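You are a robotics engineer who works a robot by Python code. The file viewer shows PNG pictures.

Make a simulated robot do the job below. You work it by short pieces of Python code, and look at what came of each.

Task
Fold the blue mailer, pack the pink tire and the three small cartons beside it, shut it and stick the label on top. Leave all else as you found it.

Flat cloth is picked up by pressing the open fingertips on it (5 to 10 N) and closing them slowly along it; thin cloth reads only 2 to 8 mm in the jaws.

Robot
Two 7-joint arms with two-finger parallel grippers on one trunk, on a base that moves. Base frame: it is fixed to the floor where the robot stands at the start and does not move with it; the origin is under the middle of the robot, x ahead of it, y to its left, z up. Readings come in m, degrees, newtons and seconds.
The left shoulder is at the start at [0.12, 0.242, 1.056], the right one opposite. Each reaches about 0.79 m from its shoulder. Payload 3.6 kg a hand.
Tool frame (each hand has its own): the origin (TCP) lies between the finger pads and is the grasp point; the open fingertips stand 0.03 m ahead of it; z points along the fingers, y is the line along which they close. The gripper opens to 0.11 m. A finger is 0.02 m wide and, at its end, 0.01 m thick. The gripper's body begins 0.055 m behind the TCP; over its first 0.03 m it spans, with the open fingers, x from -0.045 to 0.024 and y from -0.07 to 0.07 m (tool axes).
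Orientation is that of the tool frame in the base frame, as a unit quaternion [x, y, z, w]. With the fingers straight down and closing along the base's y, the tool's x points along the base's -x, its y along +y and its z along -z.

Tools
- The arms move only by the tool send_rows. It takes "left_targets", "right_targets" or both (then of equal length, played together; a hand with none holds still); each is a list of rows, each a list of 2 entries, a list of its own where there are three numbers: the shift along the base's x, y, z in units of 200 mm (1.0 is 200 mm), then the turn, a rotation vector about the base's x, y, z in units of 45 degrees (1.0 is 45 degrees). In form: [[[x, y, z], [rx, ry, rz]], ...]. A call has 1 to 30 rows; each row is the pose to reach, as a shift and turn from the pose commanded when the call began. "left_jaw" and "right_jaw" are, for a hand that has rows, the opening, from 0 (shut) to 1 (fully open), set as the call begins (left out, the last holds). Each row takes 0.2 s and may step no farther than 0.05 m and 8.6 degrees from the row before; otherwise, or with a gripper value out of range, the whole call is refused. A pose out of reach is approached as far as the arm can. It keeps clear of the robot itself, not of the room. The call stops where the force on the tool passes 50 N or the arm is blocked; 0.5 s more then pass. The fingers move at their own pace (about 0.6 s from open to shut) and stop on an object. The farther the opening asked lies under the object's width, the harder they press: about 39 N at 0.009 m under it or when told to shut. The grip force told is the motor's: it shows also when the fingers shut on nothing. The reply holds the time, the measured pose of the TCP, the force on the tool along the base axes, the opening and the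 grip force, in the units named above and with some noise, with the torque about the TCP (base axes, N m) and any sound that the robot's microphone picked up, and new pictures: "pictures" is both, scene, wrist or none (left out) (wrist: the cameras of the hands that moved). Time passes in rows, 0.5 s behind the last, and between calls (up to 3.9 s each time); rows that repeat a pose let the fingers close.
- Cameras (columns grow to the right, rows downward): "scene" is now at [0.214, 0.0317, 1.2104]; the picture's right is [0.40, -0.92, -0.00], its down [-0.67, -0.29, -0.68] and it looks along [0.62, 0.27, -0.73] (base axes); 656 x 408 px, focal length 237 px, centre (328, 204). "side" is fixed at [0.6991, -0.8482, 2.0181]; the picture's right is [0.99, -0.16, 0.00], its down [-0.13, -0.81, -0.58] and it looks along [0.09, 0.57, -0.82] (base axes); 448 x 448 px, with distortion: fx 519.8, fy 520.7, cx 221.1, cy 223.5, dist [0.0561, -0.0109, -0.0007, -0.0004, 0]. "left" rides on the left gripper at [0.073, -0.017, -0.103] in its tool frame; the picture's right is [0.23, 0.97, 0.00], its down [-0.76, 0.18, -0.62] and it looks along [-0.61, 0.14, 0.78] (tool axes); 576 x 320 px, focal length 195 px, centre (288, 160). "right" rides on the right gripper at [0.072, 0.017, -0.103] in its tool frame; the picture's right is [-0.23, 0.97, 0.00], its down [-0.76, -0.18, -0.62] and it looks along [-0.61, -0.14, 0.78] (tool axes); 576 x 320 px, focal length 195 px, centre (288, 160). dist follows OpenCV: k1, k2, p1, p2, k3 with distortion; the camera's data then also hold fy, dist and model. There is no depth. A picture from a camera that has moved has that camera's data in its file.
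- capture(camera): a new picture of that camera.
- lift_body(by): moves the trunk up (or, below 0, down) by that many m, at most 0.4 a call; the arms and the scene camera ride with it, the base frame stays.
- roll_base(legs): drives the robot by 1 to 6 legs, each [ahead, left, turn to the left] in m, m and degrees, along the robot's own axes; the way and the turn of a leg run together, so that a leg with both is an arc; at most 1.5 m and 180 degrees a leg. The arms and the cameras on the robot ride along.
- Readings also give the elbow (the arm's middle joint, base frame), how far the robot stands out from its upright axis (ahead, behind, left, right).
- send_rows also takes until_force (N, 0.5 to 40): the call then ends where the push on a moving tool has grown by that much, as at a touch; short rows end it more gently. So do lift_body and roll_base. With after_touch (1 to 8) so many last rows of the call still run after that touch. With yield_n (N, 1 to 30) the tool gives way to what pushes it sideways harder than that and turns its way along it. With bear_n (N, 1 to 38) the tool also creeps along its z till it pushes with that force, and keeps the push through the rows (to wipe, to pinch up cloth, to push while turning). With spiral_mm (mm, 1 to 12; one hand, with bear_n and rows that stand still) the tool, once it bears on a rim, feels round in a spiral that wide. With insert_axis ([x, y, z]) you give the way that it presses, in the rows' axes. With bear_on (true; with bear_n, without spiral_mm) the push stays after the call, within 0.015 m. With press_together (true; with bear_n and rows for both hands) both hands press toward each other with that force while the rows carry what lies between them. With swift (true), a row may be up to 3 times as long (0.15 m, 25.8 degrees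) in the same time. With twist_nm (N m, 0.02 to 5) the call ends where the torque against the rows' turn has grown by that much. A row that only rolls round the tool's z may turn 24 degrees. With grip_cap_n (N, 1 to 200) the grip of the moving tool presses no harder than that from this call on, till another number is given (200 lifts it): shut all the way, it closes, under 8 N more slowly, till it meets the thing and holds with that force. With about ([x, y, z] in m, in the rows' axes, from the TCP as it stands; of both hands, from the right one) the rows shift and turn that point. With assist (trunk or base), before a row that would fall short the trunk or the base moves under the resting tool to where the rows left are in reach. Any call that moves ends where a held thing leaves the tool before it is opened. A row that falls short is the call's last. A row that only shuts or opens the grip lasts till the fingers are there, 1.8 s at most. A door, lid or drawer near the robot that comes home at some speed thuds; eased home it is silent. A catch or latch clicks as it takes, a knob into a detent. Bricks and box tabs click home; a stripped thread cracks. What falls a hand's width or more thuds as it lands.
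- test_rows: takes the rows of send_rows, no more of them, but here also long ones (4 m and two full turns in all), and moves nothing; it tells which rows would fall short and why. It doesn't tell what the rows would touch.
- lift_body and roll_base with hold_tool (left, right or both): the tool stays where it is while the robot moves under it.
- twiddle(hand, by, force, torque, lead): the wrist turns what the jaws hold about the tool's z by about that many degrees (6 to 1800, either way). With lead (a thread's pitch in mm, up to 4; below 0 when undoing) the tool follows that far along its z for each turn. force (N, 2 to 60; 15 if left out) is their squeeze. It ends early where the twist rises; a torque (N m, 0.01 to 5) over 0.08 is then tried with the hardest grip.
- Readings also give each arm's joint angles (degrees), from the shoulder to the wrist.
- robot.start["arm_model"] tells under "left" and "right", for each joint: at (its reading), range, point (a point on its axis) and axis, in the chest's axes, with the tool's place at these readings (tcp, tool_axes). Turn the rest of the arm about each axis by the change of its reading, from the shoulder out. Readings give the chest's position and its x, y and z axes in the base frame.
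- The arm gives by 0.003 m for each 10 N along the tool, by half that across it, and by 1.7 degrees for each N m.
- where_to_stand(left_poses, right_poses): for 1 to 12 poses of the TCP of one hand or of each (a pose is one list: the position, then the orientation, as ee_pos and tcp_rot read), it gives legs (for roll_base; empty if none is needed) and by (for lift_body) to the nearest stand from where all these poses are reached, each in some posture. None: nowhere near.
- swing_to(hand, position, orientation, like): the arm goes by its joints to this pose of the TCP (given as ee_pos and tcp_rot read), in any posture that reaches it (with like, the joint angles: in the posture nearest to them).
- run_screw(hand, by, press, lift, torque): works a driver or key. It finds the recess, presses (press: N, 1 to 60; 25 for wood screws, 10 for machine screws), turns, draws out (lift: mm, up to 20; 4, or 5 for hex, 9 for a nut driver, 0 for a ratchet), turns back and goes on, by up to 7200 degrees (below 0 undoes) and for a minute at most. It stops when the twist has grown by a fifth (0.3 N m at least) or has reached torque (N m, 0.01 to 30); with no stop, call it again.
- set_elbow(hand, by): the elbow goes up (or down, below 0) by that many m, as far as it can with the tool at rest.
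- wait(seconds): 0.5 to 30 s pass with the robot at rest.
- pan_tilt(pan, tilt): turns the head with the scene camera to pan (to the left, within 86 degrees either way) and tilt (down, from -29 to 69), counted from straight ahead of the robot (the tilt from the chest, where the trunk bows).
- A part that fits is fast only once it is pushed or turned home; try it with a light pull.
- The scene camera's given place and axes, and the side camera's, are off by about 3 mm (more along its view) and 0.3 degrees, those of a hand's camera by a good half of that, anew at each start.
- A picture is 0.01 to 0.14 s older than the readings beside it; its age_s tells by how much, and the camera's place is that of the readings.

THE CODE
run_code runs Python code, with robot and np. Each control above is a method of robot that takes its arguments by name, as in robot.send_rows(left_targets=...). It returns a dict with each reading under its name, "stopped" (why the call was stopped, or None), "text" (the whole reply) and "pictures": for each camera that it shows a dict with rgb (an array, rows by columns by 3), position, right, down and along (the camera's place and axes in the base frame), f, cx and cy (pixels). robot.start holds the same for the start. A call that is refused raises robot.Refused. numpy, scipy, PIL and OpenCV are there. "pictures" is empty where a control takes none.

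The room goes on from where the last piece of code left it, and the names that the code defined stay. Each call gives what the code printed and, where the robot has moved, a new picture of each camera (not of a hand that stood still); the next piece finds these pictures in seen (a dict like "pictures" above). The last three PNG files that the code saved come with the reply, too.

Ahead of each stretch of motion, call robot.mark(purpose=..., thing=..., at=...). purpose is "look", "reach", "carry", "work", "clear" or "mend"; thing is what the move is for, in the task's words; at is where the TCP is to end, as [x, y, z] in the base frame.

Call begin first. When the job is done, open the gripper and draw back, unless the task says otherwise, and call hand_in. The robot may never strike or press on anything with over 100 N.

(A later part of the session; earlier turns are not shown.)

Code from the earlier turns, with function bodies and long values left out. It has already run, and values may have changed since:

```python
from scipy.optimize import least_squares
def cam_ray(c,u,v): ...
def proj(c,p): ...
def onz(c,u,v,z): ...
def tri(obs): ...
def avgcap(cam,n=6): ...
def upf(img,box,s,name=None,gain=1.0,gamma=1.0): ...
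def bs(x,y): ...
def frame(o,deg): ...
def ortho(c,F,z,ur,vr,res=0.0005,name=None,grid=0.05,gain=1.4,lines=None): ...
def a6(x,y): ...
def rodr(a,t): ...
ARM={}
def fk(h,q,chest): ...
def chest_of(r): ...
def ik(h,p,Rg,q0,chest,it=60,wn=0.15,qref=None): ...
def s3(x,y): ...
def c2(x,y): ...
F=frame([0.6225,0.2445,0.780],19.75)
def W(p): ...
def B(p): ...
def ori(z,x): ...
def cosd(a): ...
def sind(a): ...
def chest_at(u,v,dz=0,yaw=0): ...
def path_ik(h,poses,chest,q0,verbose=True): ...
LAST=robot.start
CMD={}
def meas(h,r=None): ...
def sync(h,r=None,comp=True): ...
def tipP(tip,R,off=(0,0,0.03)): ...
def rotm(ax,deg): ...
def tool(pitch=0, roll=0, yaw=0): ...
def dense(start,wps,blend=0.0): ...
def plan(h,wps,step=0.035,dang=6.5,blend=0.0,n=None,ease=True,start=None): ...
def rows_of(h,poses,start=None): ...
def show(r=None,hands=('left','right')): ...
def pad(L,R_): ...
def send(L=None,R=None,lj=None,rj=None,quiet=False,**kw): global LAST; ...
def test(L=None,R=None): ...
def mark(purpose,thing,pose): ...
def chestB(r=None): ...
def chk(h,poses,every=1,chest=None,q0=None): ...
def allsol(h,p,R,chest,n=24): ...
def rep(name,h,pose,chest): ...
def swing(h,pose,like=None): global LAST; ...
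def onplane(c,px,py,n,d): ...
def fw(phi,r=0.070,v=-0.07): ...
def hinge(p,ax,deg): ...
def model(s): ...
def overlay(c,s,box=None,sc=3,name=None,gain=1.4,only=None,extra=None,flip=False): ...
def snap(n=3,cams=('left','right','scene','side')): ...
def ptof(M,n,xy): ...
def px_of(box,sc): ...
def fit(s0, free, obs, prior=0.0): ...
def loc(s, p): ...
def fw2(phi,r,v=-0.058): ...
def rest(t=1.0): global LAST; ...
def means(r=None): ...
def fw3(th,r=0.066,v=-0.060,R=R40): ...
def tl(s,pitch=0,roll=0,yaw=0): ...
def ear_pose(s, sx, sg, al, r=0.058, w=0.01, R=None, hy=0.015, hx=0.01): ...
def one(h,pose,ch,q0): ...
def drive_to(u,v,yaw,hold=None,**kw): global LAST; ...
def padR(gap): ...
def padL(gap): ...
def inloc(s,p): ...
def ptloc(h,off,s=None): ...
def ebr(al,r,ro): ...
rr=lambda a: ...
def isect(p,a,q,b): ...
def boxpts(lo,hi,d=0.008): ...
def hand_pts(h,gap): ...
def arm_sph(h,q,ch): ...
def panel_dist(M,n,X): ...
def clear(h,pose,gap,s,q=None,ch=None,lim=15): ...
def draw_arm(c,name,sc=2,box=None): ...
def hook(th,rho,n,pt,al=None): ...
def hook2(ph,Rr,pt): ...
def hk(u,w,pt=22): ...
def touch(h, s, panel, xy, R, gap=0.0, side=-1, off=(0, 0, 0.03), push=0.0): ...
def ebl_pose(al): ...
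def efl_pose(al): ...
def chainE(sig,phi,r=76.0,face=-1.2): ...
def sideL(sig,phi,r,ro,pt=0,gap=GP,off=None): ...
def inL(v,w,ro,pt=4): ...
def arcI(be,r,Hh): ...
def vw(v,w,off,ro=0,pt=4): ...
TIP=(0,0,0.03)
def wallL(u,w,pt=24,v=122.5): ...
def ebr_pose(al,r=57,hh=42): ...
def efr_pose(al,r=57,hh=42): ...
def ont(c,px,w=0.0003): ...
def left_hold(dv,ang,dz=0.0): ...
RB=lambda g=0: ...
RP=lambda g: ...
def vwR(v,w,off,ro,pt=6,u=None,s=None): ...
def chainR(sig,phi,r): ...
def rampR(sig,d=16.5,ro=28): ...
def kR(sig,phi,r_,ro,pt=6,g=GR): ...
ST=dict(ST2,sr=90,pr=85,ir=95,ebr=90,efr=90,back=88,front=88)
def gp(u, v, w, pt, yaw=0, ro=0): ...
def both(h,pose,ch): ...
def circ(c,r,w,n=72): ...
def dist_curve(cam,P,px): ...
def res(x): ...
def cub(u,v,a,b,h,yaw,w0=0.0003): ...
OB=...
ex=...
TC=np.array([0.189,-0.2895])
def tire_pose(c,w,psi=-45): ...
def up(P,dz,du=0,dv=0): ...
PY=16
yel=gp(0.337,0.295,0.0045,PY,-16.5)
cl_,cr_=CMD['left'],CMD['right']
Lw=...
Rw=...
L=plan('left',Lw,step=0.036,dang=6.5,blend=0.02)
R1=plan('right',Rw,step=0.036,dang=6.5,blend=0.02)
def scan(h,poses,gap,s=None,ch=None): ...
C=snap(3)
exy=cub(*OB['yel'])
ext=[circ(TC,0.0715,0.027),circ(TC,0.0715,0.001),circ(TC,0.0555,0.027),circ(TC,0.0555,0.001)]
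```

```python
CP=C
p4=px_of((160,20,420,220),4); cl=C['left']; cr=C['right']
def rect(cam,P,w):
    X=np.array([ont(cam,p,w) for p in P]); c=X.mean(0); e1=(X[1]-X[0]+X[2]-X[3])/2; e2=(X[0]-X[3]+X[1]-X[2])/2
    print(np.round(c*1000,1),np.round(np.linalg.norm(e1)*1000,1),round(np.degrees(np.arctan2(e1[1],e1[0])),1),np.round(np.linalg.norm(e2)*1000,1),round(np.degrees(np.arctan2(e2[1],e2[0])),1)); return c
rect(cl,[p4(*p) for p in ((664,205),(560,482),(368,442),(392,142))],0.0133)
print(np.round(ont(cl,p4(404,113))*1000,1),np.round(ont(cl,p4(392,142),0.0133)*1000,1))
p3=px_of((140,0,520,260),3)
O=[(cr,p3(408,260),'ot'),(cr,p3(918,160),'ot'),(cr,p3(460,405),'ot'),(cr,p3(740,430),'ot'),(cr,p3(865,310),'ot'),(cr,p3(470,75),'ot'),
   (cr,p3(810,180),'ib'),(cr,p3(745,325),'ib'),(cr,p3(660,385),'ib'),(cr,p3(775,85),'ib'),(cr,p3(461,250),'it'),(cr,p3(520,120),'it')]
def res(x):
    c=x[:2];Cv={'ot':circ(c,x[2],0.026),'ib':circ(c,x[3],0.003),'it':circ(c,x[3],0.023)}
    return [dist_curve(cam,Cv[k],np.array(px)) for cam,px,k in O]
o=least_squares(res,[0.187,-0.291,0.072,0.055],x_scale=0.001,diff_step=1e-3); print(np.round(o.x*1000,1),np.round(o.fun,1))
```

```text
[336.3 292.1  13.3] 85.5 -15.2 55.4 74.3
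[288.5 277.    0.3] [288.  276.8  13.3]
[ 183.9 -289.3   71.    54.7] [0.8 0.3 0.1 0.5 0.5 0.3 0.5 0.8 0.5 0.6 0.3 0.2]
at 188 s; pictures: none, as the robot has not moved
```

```python
sync('left'); sync('right')
TC=np.array([0.1845,-0.2893]); PY=14
def tire_pose(c,w,psi=-45): 
    y=np.array([-sind(psi),cosd(psi)]); g=np.array(c[:2])-0.0628*y; return gp(g[0],g[1],w,0,psi)
yel=gp(0.3363,0.2921,0.0058,PY,-15.4); tp=tire_pose(TC,0.005)
print(one('left',yel,chestB(),LAST['left_joint angles']))
L=plan('left',[up(yel,0.018,-0.003,0.001),yel],n=5,blend=0.005); R1=plan('right',[up(tp,0.035),tp],n=5)
mark('reach','the pink tire (right hand) and the yellow carton (left hand)',tp)
r=send(L,R1)
fl=np.linalg.norm(r['left_ft_force']); fr=np.linalg.norm(r['right_ft_force'])
pl,Rl=meas('left'); wl=(pl+0.03*Rl[:,2])[2]
if fl<6 and fr<6 and wl<0.0085:
    r=send([CMD['left']]*3,[CMD['right']]*3,lj=0.0,rj=0.0,grip_cap_n=18)
```

```text
j4:21
left tip [337.6 292.    5.4] z [ 0.24 -0.06 -0.97] x [-0.93  0.27 -0.24] F [-0.18 -1.1   0.1 ] M [ 0.05  -0.039  0.01 ] gap 80.0 grip 0.1 q [ 97  17 -71  26 101 -89  11] dcmd [ 1.2 -0.2 -0.4]
right tip [ 138.9 -332.5    5.7] z [ 0.01 -0.   -1.  ] x [-0.7   0.71 -0.01] F [ 0.18 -0.38 -0.1 ] M [-0.007 -0.019 -0.02 ] gap 49.4 grip 0.0 q [ 125   62 -124  113 -113   84 -104] dcmd [-1.4  1.3  0.7]
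t 189.6 stopped None ["left joints allow a turn about the tool's z of: [180.0, -160.0]", "right joints allow a turn about the tool's z of: [280.0, -70.0]", 'stops so far: 1, the hardest at 52 N']
left tip [337.5 292.    5.2] z [ 0.23 -0.06 -0.97] x [-0.94  0.26 -0.24] F [0.18 0.79 0.  ] M [ 0.019 -0.007 -0.01 ] gap 53.6 grip 18.6 q [ 97  16 -71  24 101 -89  10] dcmd [ 1.3 -0.3 -0.6]
right tip [ 138.1 -332.1    4.1] z [ 0. -0. -1.] x [-0.7   0.71 -0.  ] F [-0.79  0.18 -1.  ] M [-0.035 -0.009  0.02 ] gap 15.2 grip 15.0 q [ 125   62 -124  112 -112   84 -104] dcmd [-2.1  1.6 -0.9]
t 192.2 stopped None ["left joints allow a turn about the tool's z of: [180.0, -160.0]", "right joints allow a turn about the tool's z of: [280.0, -70.0]", 'stops so far: 1, the hardest at 52 N']
at 192 s; pictures: scene, right, left, side
```

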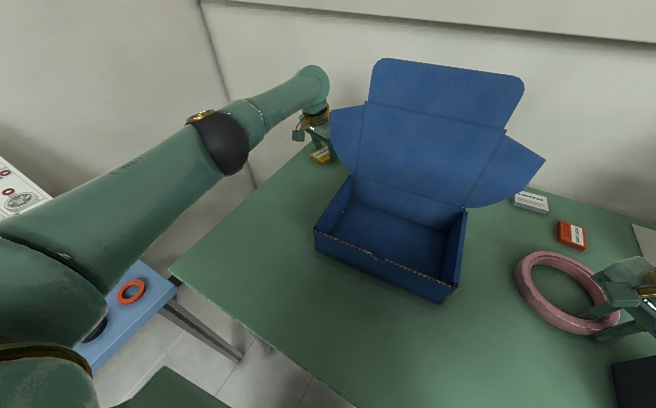

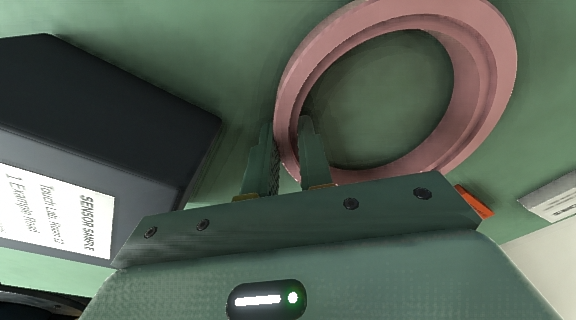

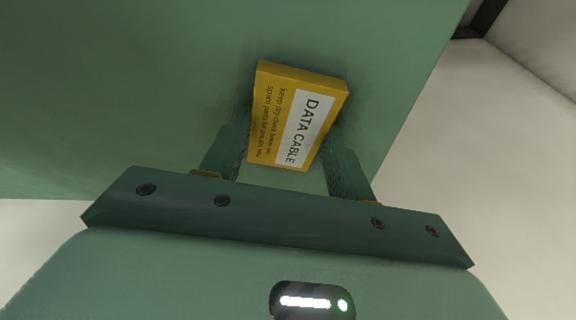

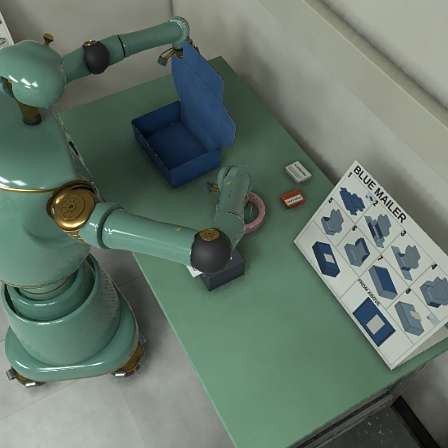

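```python
def inbox(u,v,w,pt,yaw=0):
    p=loc(ST,[u/1000,v/1000,0]); return gp(p[0],p[1],w/1000,pt,ST['yaw']+yaw)
cl_=CMD['left']; cr_=CMD['right']
Lw=[up(cl_,0.03,-0.008,0.004),gp(0.25,0.328,0.085,PY,-12),gp(0.16,0.30,0.112,PY,-5),gp(0.125,0.19,0.112,PY,2),inbox(4,71,108,PY),inbox(4,71,40,PY)]
Rw=[up(cr_,0.035),tire_pose((0.175,-0.285),0.085),tire_pose((0.13,-0.225),0.108)]
L=plan('left',Lw,step=0.034,dang=6,blend=0.02); R1=plan('right',Rw,n=len(L),blend=0.02)
print(len(L)); scan('left',L+[inbox(4,71,9.5,PY)],0.056); scan('right',R1,0.016)
mark('carry','the yellow carton and the pink tire, to the mailer',inbox(4,71,9.5,PY))
r=send(L,R1)
C=snap(3)
pl,Rl=meas('left'); print(ptloc('left',TIP))
overlay(C['left'],ST,None,2,'a.png',gain=1.5,only=['base','il','front','back'])
overlay(C['scene'],ST,(300,150,640,350),3,'b.png',gain=1.6,only=['base','il','front','back'])
```

```text
16
left 14 [129  95  53] j4:32 0.0 {'fing-pl': 4, 'fing-il': 4}
left 15 [129  95  40] j4:32 0.0 {'fing-pl': 3, 'fing-il': 3}
left 16 [129  95   9] j4:32 0.0 {'fing-base': 4, 'body-efl': 7, 'fing-efl': 4, 'body-sl': 5, 'body-pl': 3, 'fing-pl': 0, 'body-il': 4, 'fing-il': 0}
right 15 [  86 -269  108] j4:19 0.0 {}
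left tip [129.5  96.   38.8] z [ 0.24  0.02 -0.97] x [-0.97 -0.07 -0.24] F [ 0.58  0.43 -0.3 ] M [0.001 0.032 0.02 ] gap 53.6 grip 18.5 q [ 102   32  -90  112  105 -104  110] dcmd [ 0.7  0.9 -1.2]
right tip [  83.7 -268.9  107.9] z [ 0. -0. -1.] x [-0.7   0.71 -0.  ] F [ 0.63 -0.01 -1.8 ] M [-0.087  0.053  0.01 ] gap 15.2 grip 15.2 q [ 139   58 -117  126 -106   97  -95] dcmd [-2.   0.6 -0.1]
t 195.8 stopped None ["left joints allow a turn about the tool's z of: [290.0, -60.0]", "right joints allow a turn about the tool's z of: [270.0, -80.0]", 'stops so far: 1, the hardest at 52 N']
[ 4.8 71.9 38.5]
at 196 s; pictures: scene, right, left, side, a.png, b.png
```

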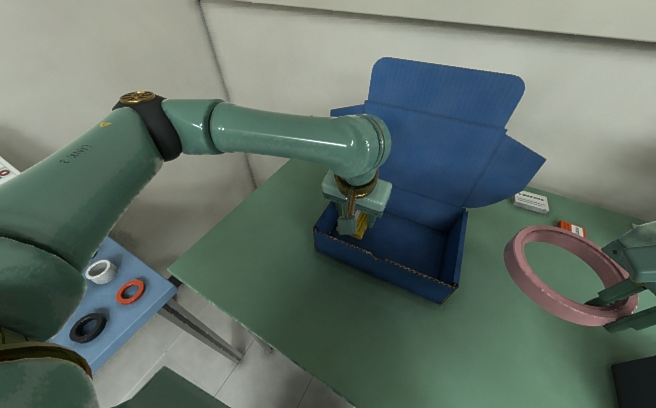

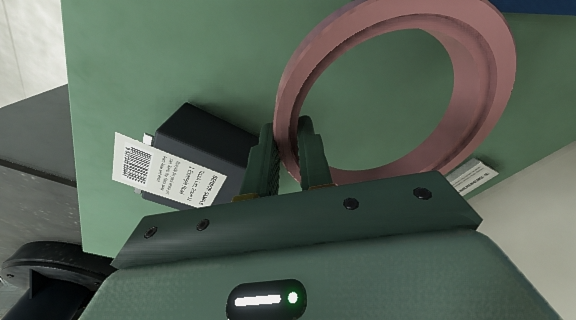

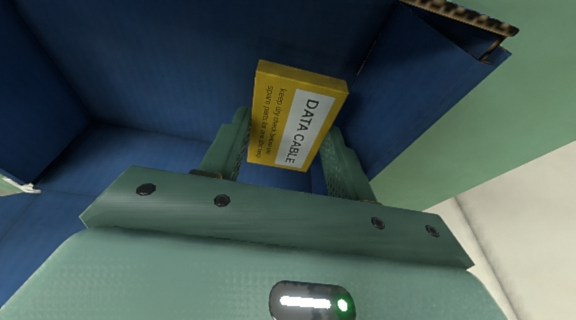

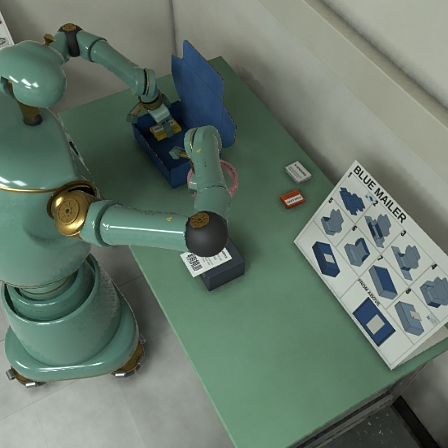

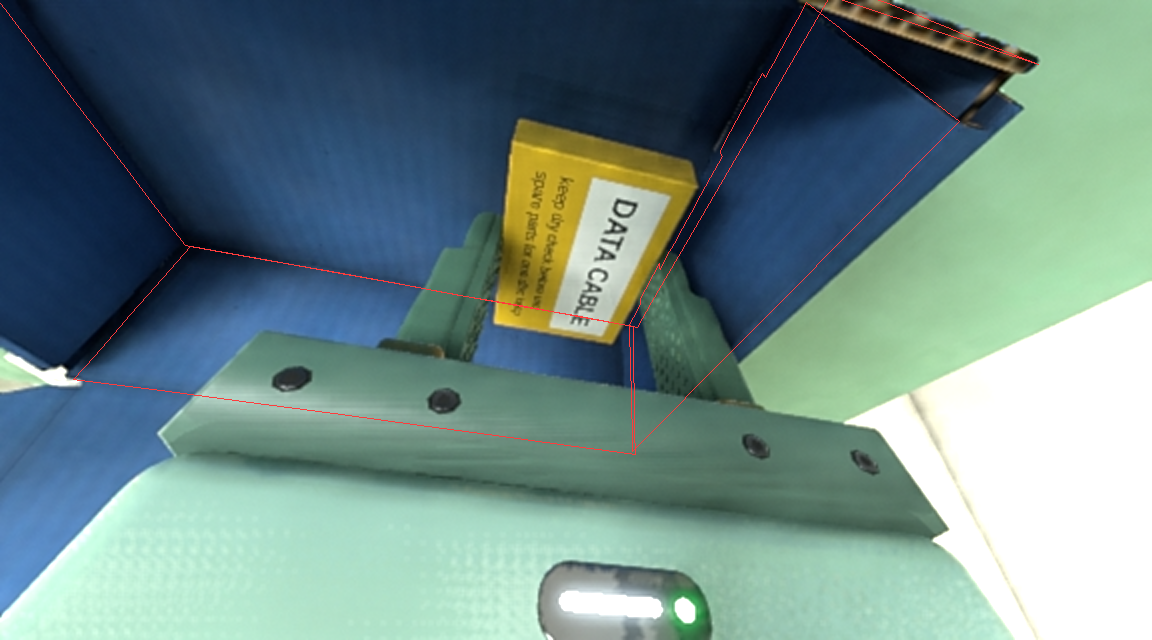

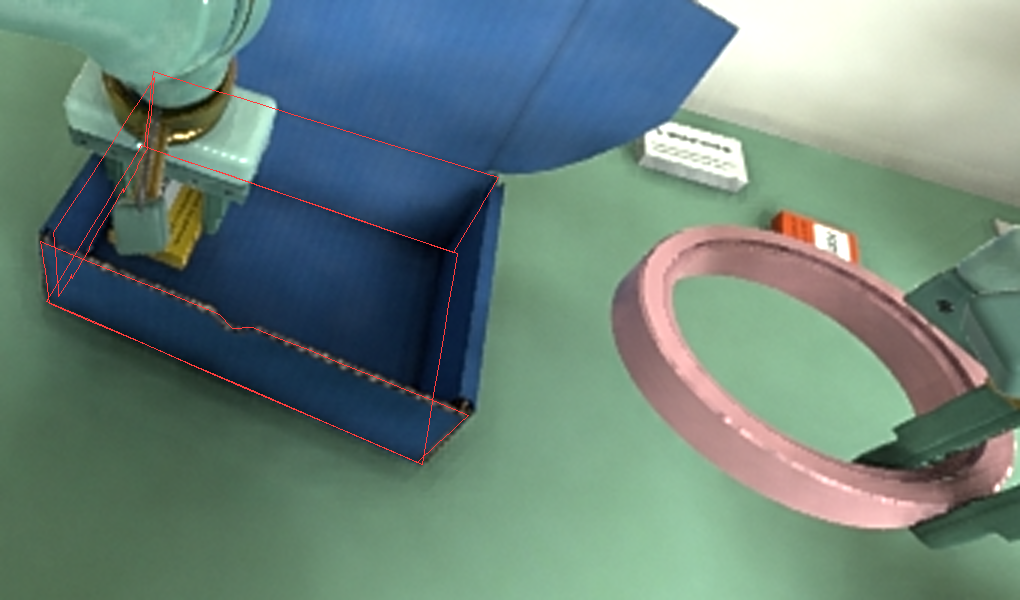

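```python
sync('left'); sync('right')
t1=inbox(4,70.5,8.9,PY)
mark('carry','the yellow carton, into the mailer',t1)
r=send(plan('left',[t1],n=4),None); print(ptloc('left',TIP))
if np.linalg.norm(r['left_ft_force'])<12 and ptloc('left',TIP)[2]<10.5:
    def tire_in(u,v,w): return tire_pose(loc(ST,[u/1000,v/1000,0]),w/1000)
    wait_=gp(0.15,0.29,0.16,32,-15)
    c0=CMD['left']
    L=[c0,c0]+plan('left',[up(c0,0.06),up(c0,0.105,-0.004,0.005),gp(0.135,0.2,0.135,22,-4),wait_],step=0.036,blend=0.02)
    R1=[CMD['right']]*6+plan('right',[tire_in(4,-36,106),tire_in(4,-36,50)],step=0.032,blend=0.015)
    print(len(L),len(R1)); scan('left',L[3:],0.061); scan('right',R1[6:]+[tire_in(4,-36,7.5)],0.016)
    print([int(1000*(a[0][1]-b[0][1])) for a,b in zip(*pad(L,R1))])
```

```text
left tip [130.1  93.5   9.8] z [ 0.24  0.02 -0.97] x [-0.97 -0.07 -0.24] F [0.14 0.69 0.4 ] M [-0.016 -0.015 -0.03 ] gap 53.6 grip 18.4 q [  99   32  -91  111  100 -102  109] dcmd [ 1.3 -1.   0.9]
right tip [  83.7 -268.9  107.9] z [ 0. -0. -1.] x [-0.7   0.71 -0.  ] F [ 0.32 -0.01 -2.1 ] M [-0.034  0.055  0.01 ] gap 15.2 grip 16.1 q [ 139   58 -117  126 -106   97  -95] dcmd [0. 0. 0.]
t 197.0 stopped None ["left joints allow a turn about the tool's z of: [280.0, -60.0]", 'stops so far: 1, the hardest at 52 N']
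[ 5.2 69.4  9.5]
12 16
left 0 [129  95  60] j4:31 0.0 {'fing-pl': 1, 'fing-il': 1}
left 8 [150 290 160] j4:27 0.0 {}
right 10 [ 92 -56   8] j4:38 0.0 {'body-front': 11, 'body-efr': 13, 'body-sr': 10, 'body-pr': 10, 'body-ir': 10}
[362, 362, 362, 363, 365, 385, 403, 407, 410, 413, 416, 400, 370, 350, 350, 350]
at 197 s; pictures: scene, left, side
```

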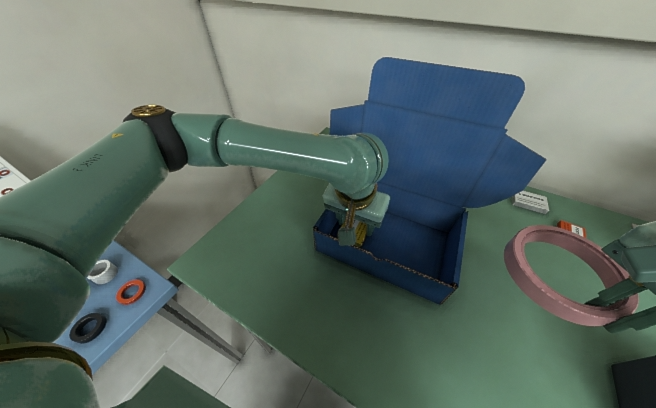

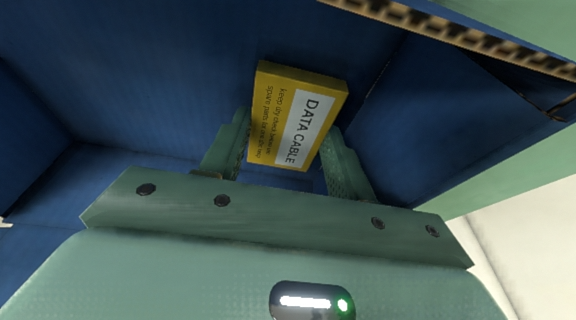

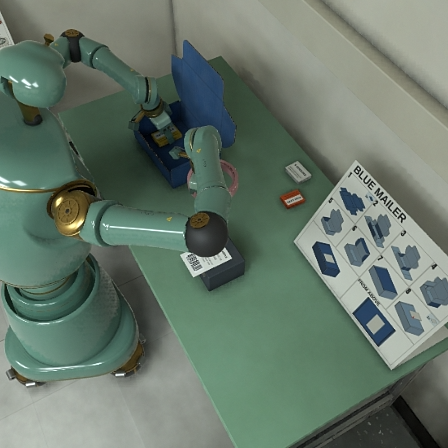

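```python
L[0]=up(c0,-0.001,0,0.001); L[1]=L[0]
mark('carry','the pink tire, into the mailer',tire_in(4,-36,7.5))
r=send(L,R1,lj=0.061)
C=snap(3,('scene','right','side'))
pr_,Rr_=meas('right'); tipr=pr_+0.03*Rr_[:,2]; tc=tipr+0.0628*Rr_[:,1]; print(np.round(inloc(ST,tc)*1000,1))
ext=[circ(tc,0.071,tipr[2]+0.022),circ(tc,0.071,tipr[2]-0.003)]
y0=loc(ST,[0.004,0.070,0]); exy=cub(y0[0],y0[1],0.0855,0.0554,0.013,ST['yaw'],0.0033)
overlay(C['right'],ST,None,2,'a.png',gain=1.5,only=['base','ir','front','back'],extra=ext)
overlay(C['scene'],ST,(300,150,520,330),5,'b.png',gain=1.6,only=['base','il','front','back'],extra=ext+exy)
```

```text
left tip [153.1 290.8 159. ] z [ 0.51 -0.13 -0.85] x [-0.82  0.22 -0.53] F [ 0.5  -0.07  0.3 ] M [ 0.003 -0.022  0.03 ] gap 61.4 grip 0.1 q [ 98  68 -68 115 107 -91  52] dcmd [ 3.   0.6 -1. ]
right tip [ 93.  -57.5  52.4] z [ 0. -0. -1.] x [-0.7   0.71 -0.  ] F [ 0.71  0.49 -2.2 ] M [-0.062  0.065 -0.04 ] gap 15.2 grip 15.3 q [ 121   19 -108  106 -106   88  -70] dcmd [ 0.6 -1.4  2.4]
t 200.7 stopped None ["left joints allow a turn about the tool's z of: [230.0, -120.0]", "right joints allow a turn about the tool's z of: [270.0, -100.0]", 'stops so far: 1, the hardest at 52 N']
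[  4.8 -37.7  52.3]
at 201 s; pictures: scene, right, left, side, a.png, b.png
```

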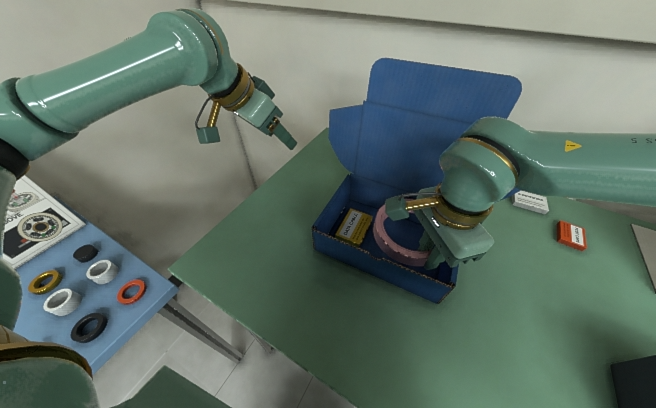

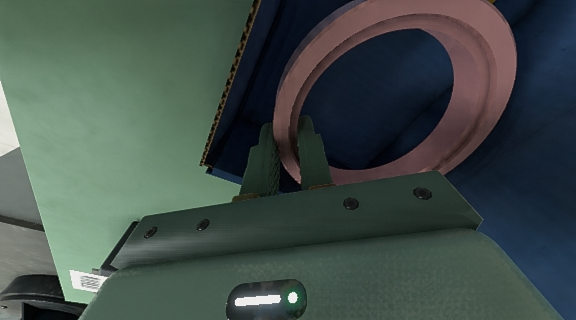

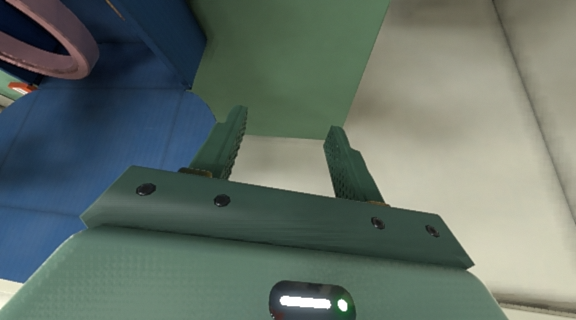

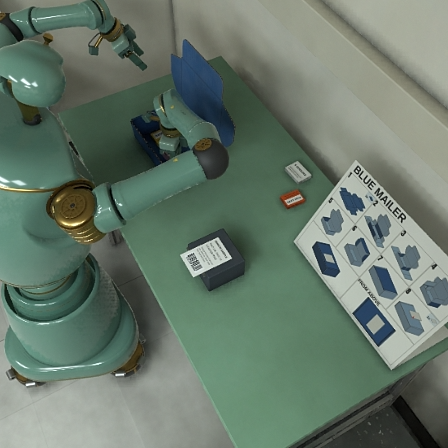

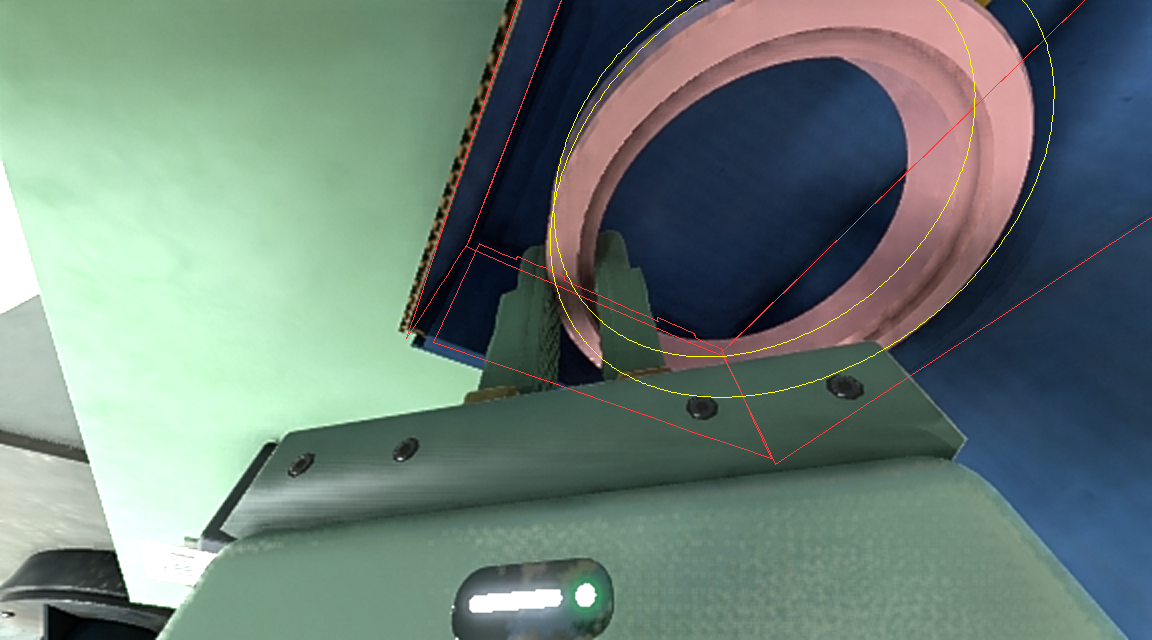

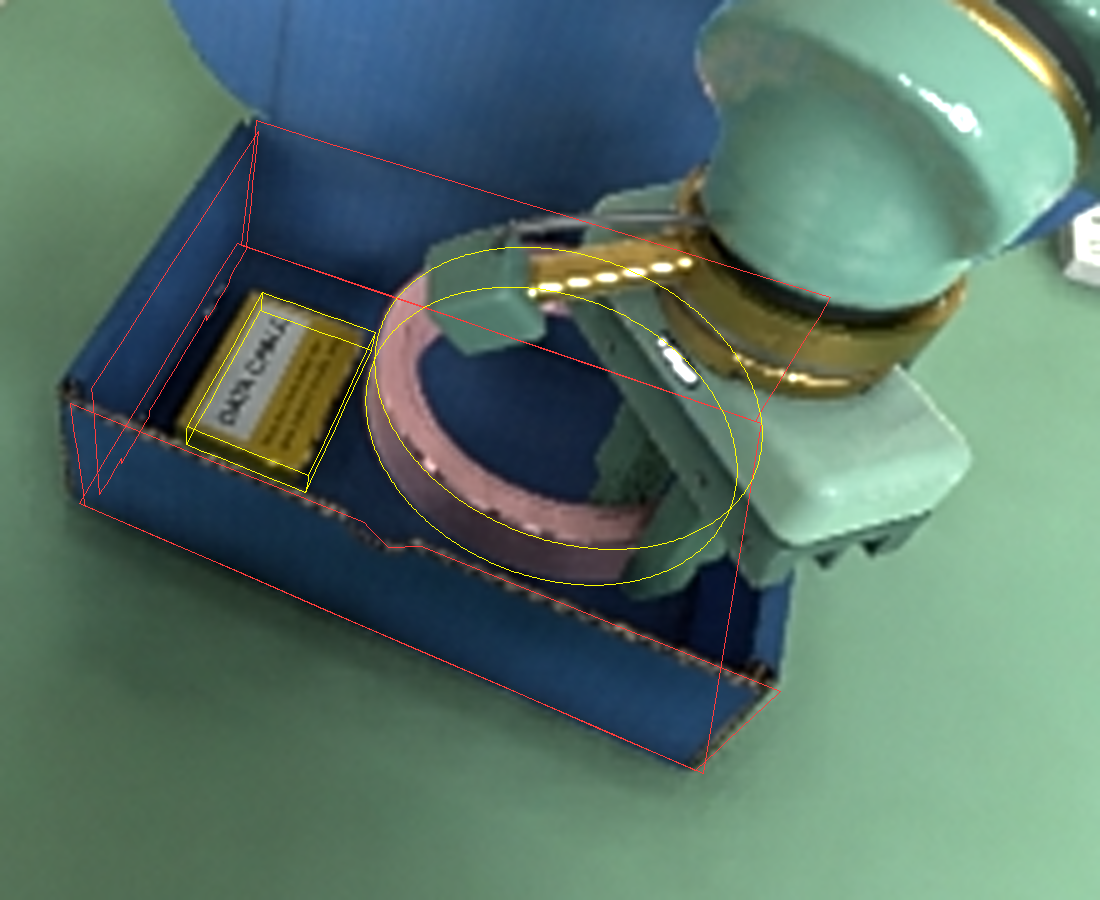

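```python
ST['v']=26.5
sync('right',comp=False)
t1=tire_in(7,-33.5,7.3)
r=send(None,plan('right',[up(t1,0.025),t1],n=5),quiet=True)
f=np.array(r['right_ft_force'])@F[1]; print(ptloc('right',TIP),np.round(f,1))
if np.linalg.norm(f)<12 and ptloc('right',TIP)[2]<9.5:
    c0=CMD['right']
    mark('clear','the pink tire',up(c0,0.1))
    r=send(None,[c0,c0]+plan('right',[up(c0,0.1)],step=0.036),rj=0.03)
C=snap(3,('scene','right'))
overlay(C['scene'],ST,(300,150,520,330),5,'b.png',gain=1.6,only=['base','il','ir','front','back'])
```

```text
[-40.4 -72.5   7.9] [ 0.5 -1.5  3.4]
left tip [153.  290.7 158.7] z [ 0.51 -0.13 -0.85] x [-0.82  0.22 -0.53] F [-0.18  0.38  0.5 ] M [ 0.005 -0.044  0.   ] gap 61.4 grip 0.0 q [ 98  68 -68 115 107 -91  52] dcmd [ 3.   0.6 -1.2]
right tip [ 97.  -49.1 109.4] z [ 0. -0. -1.] x [-0.71  0.7  -0.  ] F [ 0.59 -0.42 -0.6 ] M [-0.006  0.013 -0.01 ] gap 30.6 grip 0.0 q [ 127   18 -105  103 -100   94  -76] dcmd [1.9 1.8 2.1]
t 204.2 stopped None ["right joints allow a turn about the tool's z of: [280.0, -90.0]", 'stops so far: 1, the hardest at 52 N']
at 204 s; pictures: scene, right, side, b.png
```

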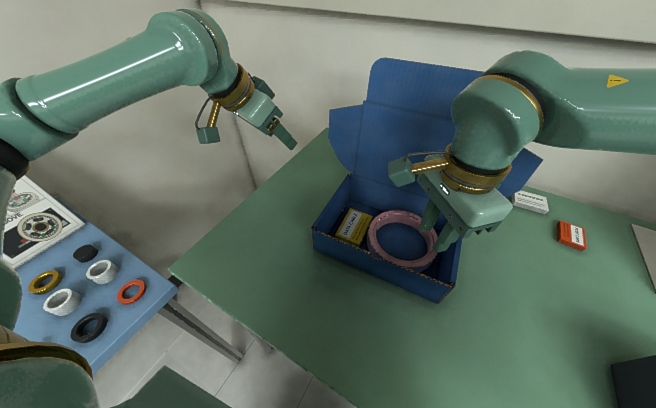

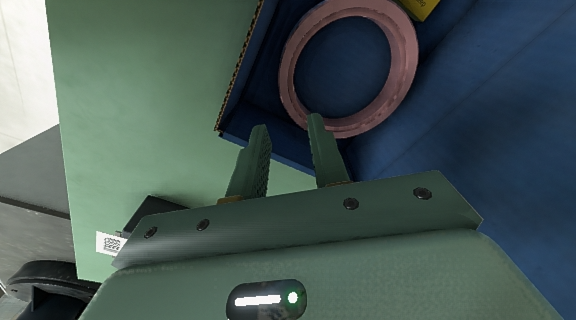

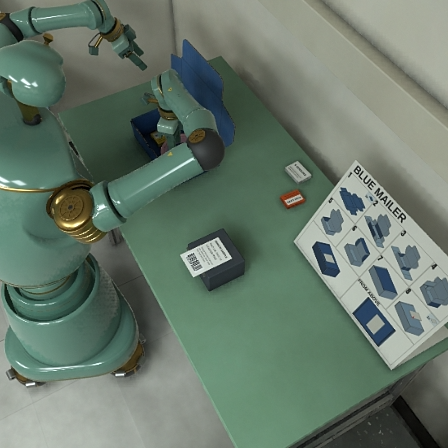

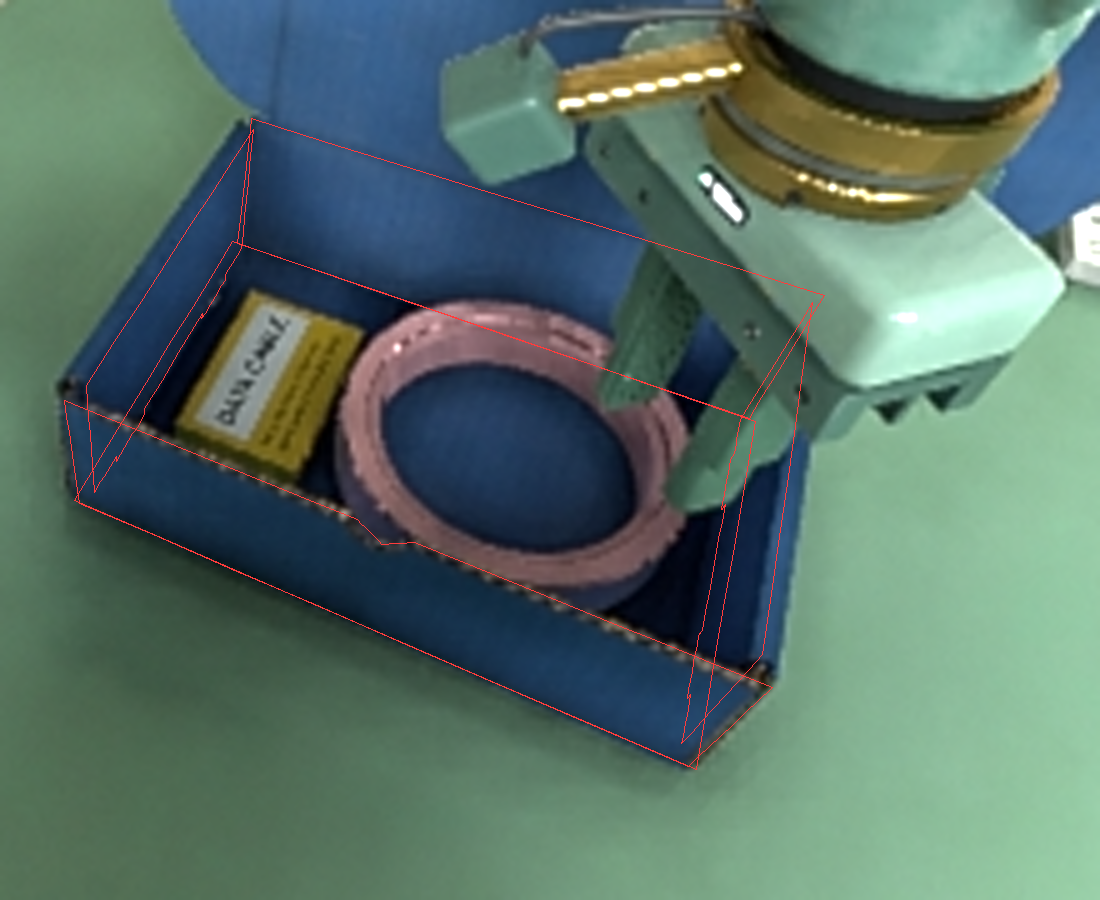

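```python
PR=20
red=gp(0.347,-0.320,0.0058,PR,-1.5)
Rw=[gp(0.115,-0.19,0.118,8,-30),gp(0.21,-0.29,0.10,16,-12),up(red,0.048,-0.017)]
R1=plan('right',Rw,step=0.038,dang=6.5,blend=0.025); print(len(R1)); scan('right',R1+[red],0.068)
mark('reach','the red carton',red)
r=send(None,R1,rj=0.068)
C=snap(3,('scene','right'))
ex=cub(*OB['red'])+cub(*OB['wht'])
overlay(C['right'],None,(200,20,500,220),4,'a.png',extra=ex,gain=1.1)
tc=loc(ST,[0.005,-0.033,0]); ext=[circ(tc,0.071,0.029),circ(tc,0.055,0.004),circ(tc,0.055,0.026)]
overlay(C['scene'],ST,(300,150,520,330),5,'b.png',gain=1.6,only=['base','il','ir','front','back'],extra=ext)
```

```text
12
right 12 [ 347 -320    6] j7:16 0.0 {}
left tip [153.2 290.6 159. ] z [ 0.51 -0.13 -0.85] x [-0.82  0.22 -0.53] F [ 0.11  0.6  -0.7 ] M [0.007 0.019 0.03 ] gap 61.4 grip 0.1 q [ 98  68 -68 115 107 -91  52] dcmd [ 3.1  0.5 -1. ]
right tip [ 330.2 -317.9   51.6] z [ 0.34 -0.01 -0.94] x [-0.94  0.02 -0.34] F [-0.33  0.86  0.2 ] M [ 0.022  0.003 -0.02 ] gap 68.5 grip 0.0 q [ 122   44 -120   81 -109   70 -154] dcmd [ 0.4  2.  -2.1]
t 207.1 stopped None ["right joints allow a turn about the tool's z of: [350.0, -20.0]", 'stops so far: 1, the hardest at 52 N']
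at 207 s; pictures: scene, right, side, a.png, b.png
```

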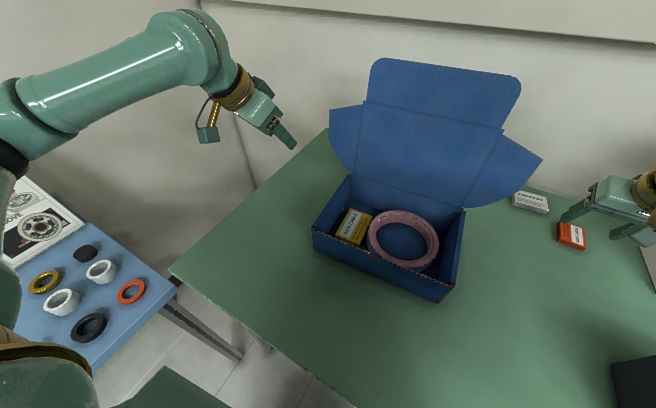

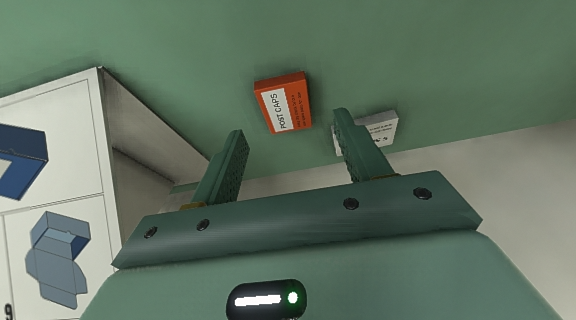

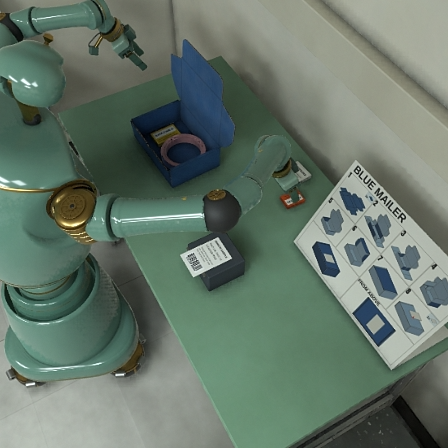

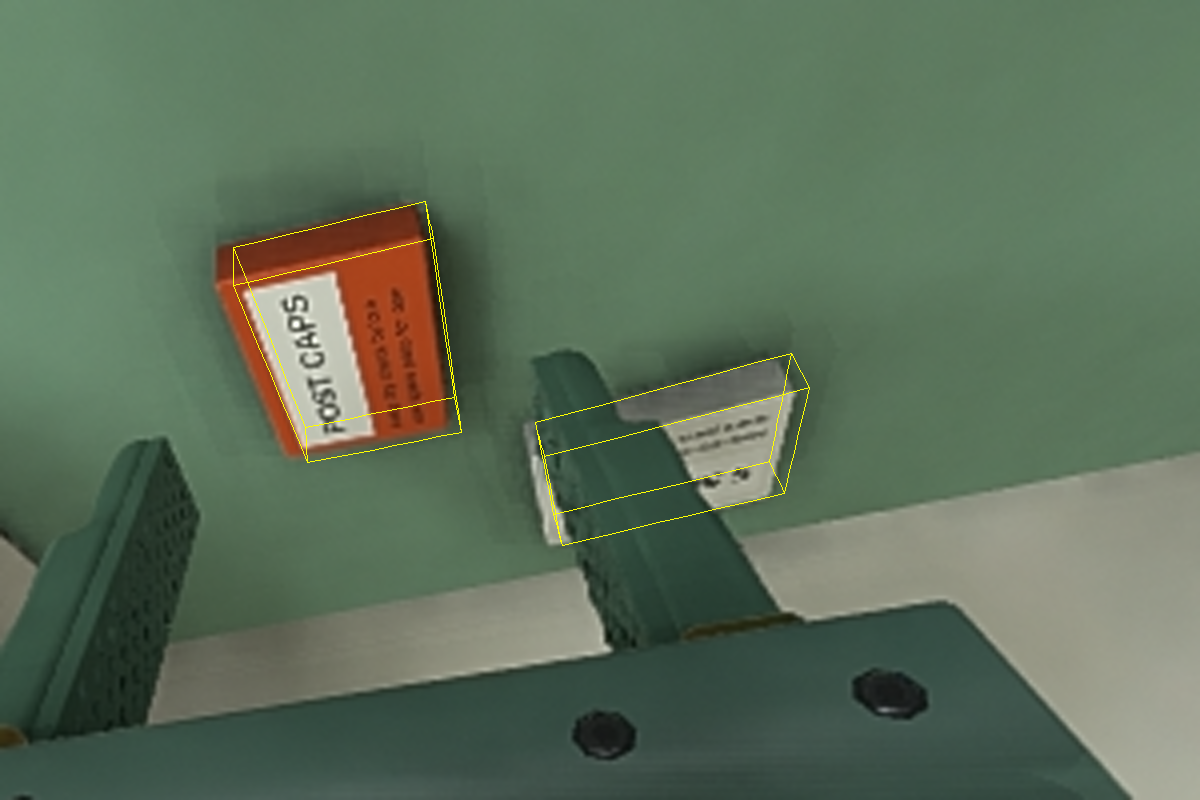

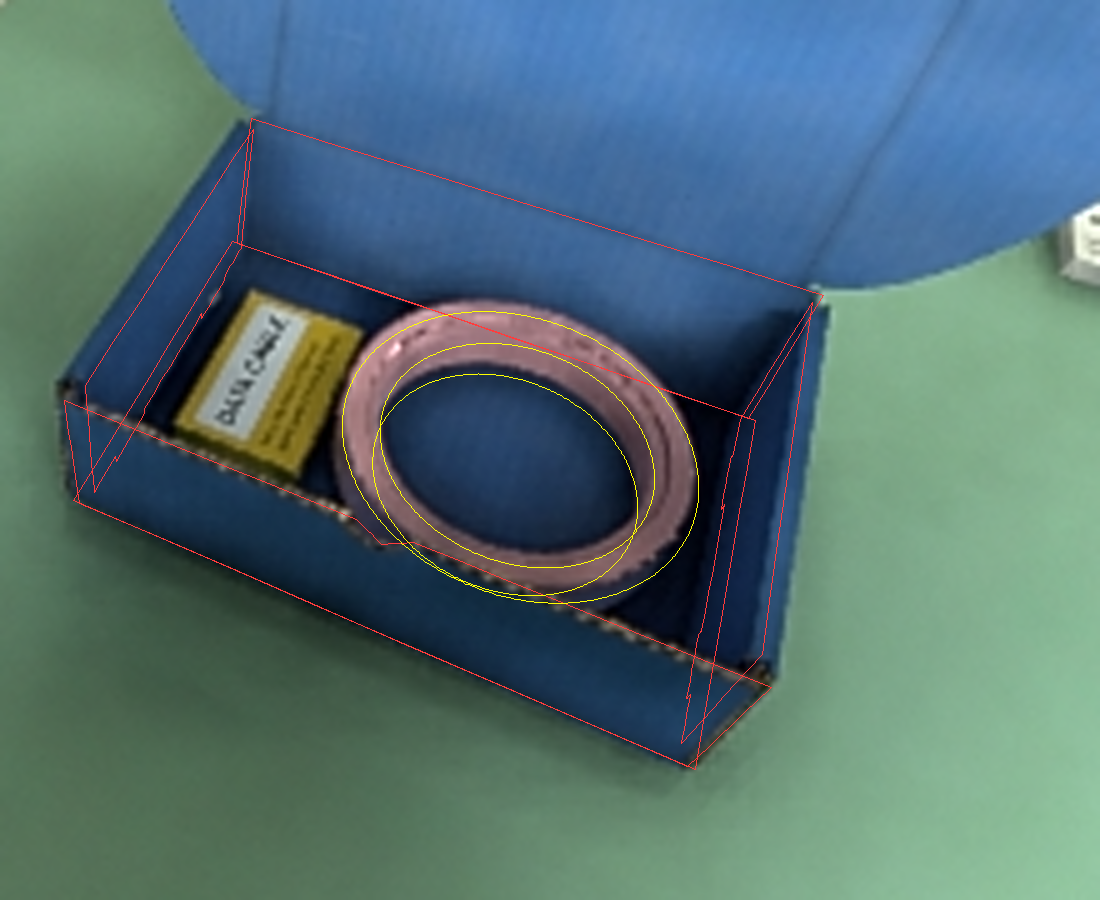

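```python
cr=C['right']; p4=px_of((200,20,500,220),4)
c=rect(cr,[p4(*p) for p in ((424,238),(446,428),(290,457),(216,286))],0.0133)
cw=rect(cr,[p4(*p) for p in ((794,393),(770,497),(546,545),(530,457))],0.0133)
sync('right',comp=False)
red=gp(c[0],c[1],0.0058,PR,-1.8)
r=send(None,plan('right',[up(red,0.018,-0.006),red],n=5,blend=0.004))
p,R=meas('right'); wl=(p+0.03*R[:,2])[2]
if np.linalg.norm(r['right_ft_force'])<6 and wl<0.0085:
    r=send(None,[CMD['right']]*2,rj=0.0,grip_cap_n=18)
```

```text
[ 345.8 -321.2   13.3] 58.4 -2.7 43.9 87.8
[ 418.4 -242.8   13.3] 49.3 4.0 70.5 92.9
left tip [153.2 290.6 159. ] z [ 0.51 -0.13 -0.85] x [-0.82  0.22 -0.53] F [ 0.37 -0.45 -0.1 ] M [-0.014 -0.038 -0.02 ] gap 61.4 grip 0.0 q [ 98  68 -68 115 107 -91  52] dcmd [ 3.1  0.5 -1. ]
right tip [ 345.6 -321.     7. ] z [ 0.35 -0.01 -0.94] x [-0.94  0.03 -0.35] F [-0.36  0.77 -0.6 ] M [-0.009  0.003  0.01 ] gap 68.5 grip 0.0 q [ 116   42 -119   75 -109   64 -153] dcmd [-0.4  0.3  1.1]
t 208.3 stopped None ["right joints allow a turn about the tool's z of: [350.0, -20.0]", 'stops so far: 1, the hardest at 52 N']
left tip [153.1 290.6 158.8] z [ 0.51 -0.13 -0.85] x [-0.82  0.22 -0.53] F [ 0.73 -0.05  0.4 ] M [ 0.    0.   -0.03] gap 61.4 grip 0.1 q [ 98  68 -68 115 107 -91  52] dcmd [ 3.1  0.5 -1.1]
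right tip [ 345.7 -321.4    6.9] z [ 0.34 -0.01 -0.94] x [-0.94  0.03 -0.34] F [-0.66  0.24 -0.4 ] M [ 0.003  0.009 -0.02 ] gap 43.7 grip 18.8 q [ 116   42 -119   75 -109   64 -153] dcmd [-0.1 -0.   1.1]
t 210.3 stopped None ["right joints allow a turn about the tool's z of: [350.0, -20.0]", 'stops so far: 1, the hardest at 52 N']
at 210 s; pictures: scene, right, side
```

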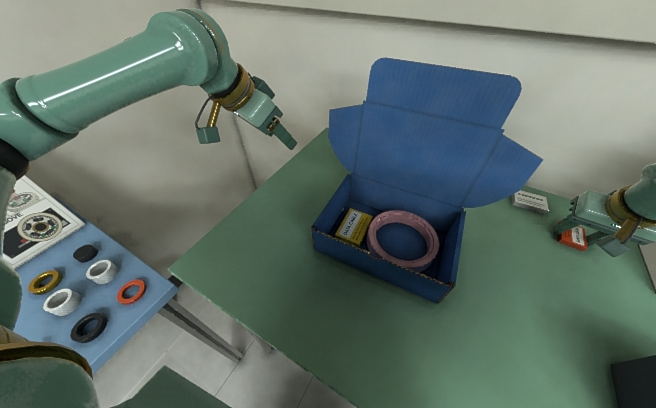

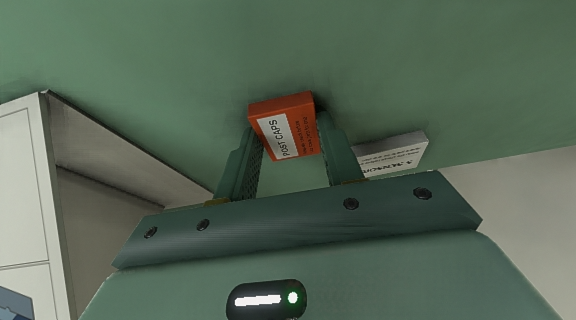

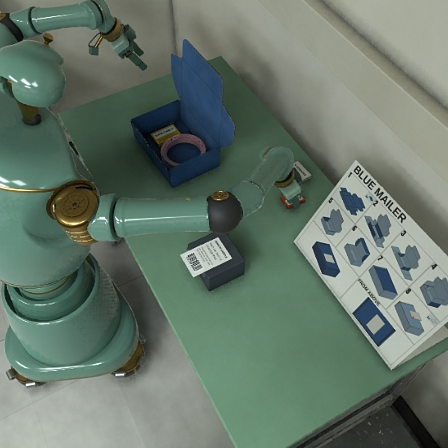

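```python
c0=CMD['right']; t1=inbox(10,-31,9.6,PR)
Rw=[up(c0,0.03,-0.008),gp(0.25,-0.29,0.095,PR,0),gp(0.155,-0.23,0.114,PR,2),inbox(8,-33,112,PR),up(t1,0.03)]
R1=plan('right',Rw,step=0.036,blend=0.022); R1+=plan('right',[t1],n=3,start=R1[-1],ease=False)
print(len(R1)); scan('right',R1,0.044)
mark('carry','the red carton, into the mailer',t1)
r=send(None,R1); print(ptloc('right',TIP))
```

```text
20
right 19 [142  -4  10] j2:30 0.0 {'fing-base': 3}
left tip [153.2 290.8 158.7] z [ 0.51 -0.13 -0.85] x [-0.82  0.22 -0.53] F [0.39 0.5  0.4 ] M [-0.003 -0.009 -0.02 ] gap 61.4 grip 0.0 q [ 98  68 -68 116 107 -91  52] dcmd [ 3.2  0.7 -1.2]
right tip [140.7  -4.2  11.7] z [ 0.35  0.02 -0.94] x [-0.94 -0.06 -0.35] F [-1.07  0.28 -1.2 ] M [ 0.022  0.003 -0.02 ] gap 43.7 grip 18.8 q [ 119    8 -115  102 -126   80 -101] dcmd [-1.6 -0.5  2. ]
t 214.6 stopped None ["right joints allow a turn about the tool's z of: [300.0, -80.0]", 'stops so far: 1, the hardest at 52 N']
[  8.5 -31.5  11.4]
at 215 s; pictures: scene, right, side
```

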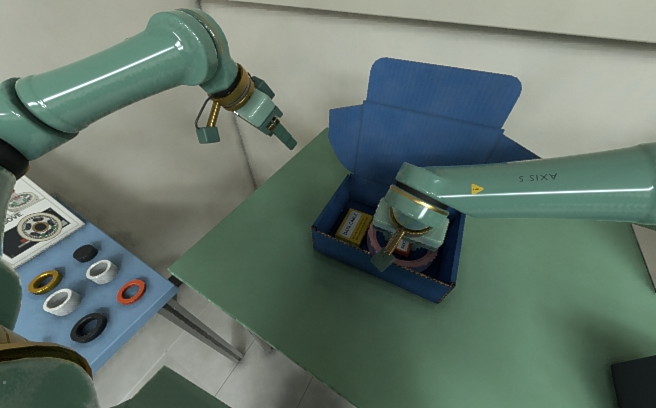

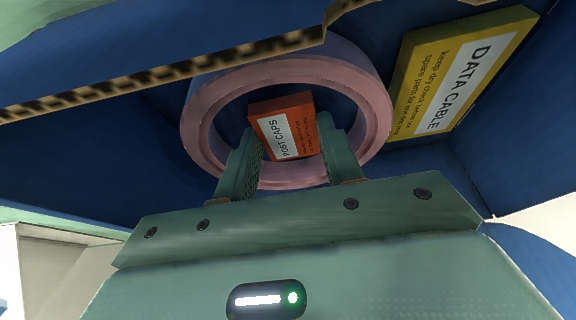

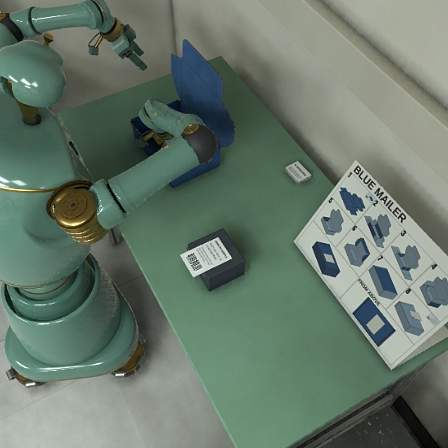

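```python
cr=avgcap('right',3); CR_red=cr
c0=up(CMD['right'],-0.0017)
PW=30
wht=gp(cw[0]+0.001,cw[1]+0.001,0.0072,PW,3.6)
mark('clear','the red carton',up(c0,0.1))
r=send(None,[c0,c0]+plan('right',[up(c0,0.07)],n=2,start=c0,ease=False),rj=0.058,quiet=True)
Rw=[up(c0,0.102),gp(0.15,-0.22,0.115,24,3),gp(0.26,-0.275,0.10,28,3),up(wht,0.048,-0.025,-0.004)]
R1=plan('right',Rw,step=0.038,blend=0.022); print(len(R1)); scan('right',R1+[wht],0.092)
mark('reach','the white carton',wht)
r=send(None,R1,rj=0.092)
C=snap(3,('scene','right'))
ex=cub(cw[0],cw[1],0.0493,0.0705,0.013,3.6)
overlay(C['right'],None,(170,20,420,220),4,'a.png',extra=ex,gain=1.1)
tc=loc(ST,[0.010,-0.031,0]); ext=[circ(tc,0.071,0.029),circ(tc,0.055,0.004),circ(tc,0.055,0.026)]
overlay(cr,None,(150,0,450,220),4,'b.png',gain=1.6,extra=ext)
```

```text
15
right 15 [ 419 -242    7] j7:16 0.0 {}
left tip [153.1 290.6 159. ] z [ 0.51 -0.13 -0.85] x [-0.82  0.22 -0.53] F [-0.52  0.93  0.6 ] M [-0.028  0.01  -0.02 ] gap 61.4 grip 0.0 q [ 98  68 -68 116 107 -91  52] dcmd [ 3.1  0.4 -1. ]
right tip [ 394.3 -246.1   56.9] z [ 0.5   0.03 -0.86] x [-0.86 -0.05 -0.5 ] F [0.67 0.08 0.9 ] M [ 0.001  0.032 -0.01 ] gap 91.2 grip 0.1 q [ 117   33 -117   70 -112   60 -150] dcmd [-0.2 -0.2  1.6]
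t 219.3 stopped None ["right joints allow a turn about the tool's z of: [350.0, -20.0]", 'stops so far: 1, the hardest at 52 N']
at 219 s; pictures: scene, right, side, a.png, b.png
```

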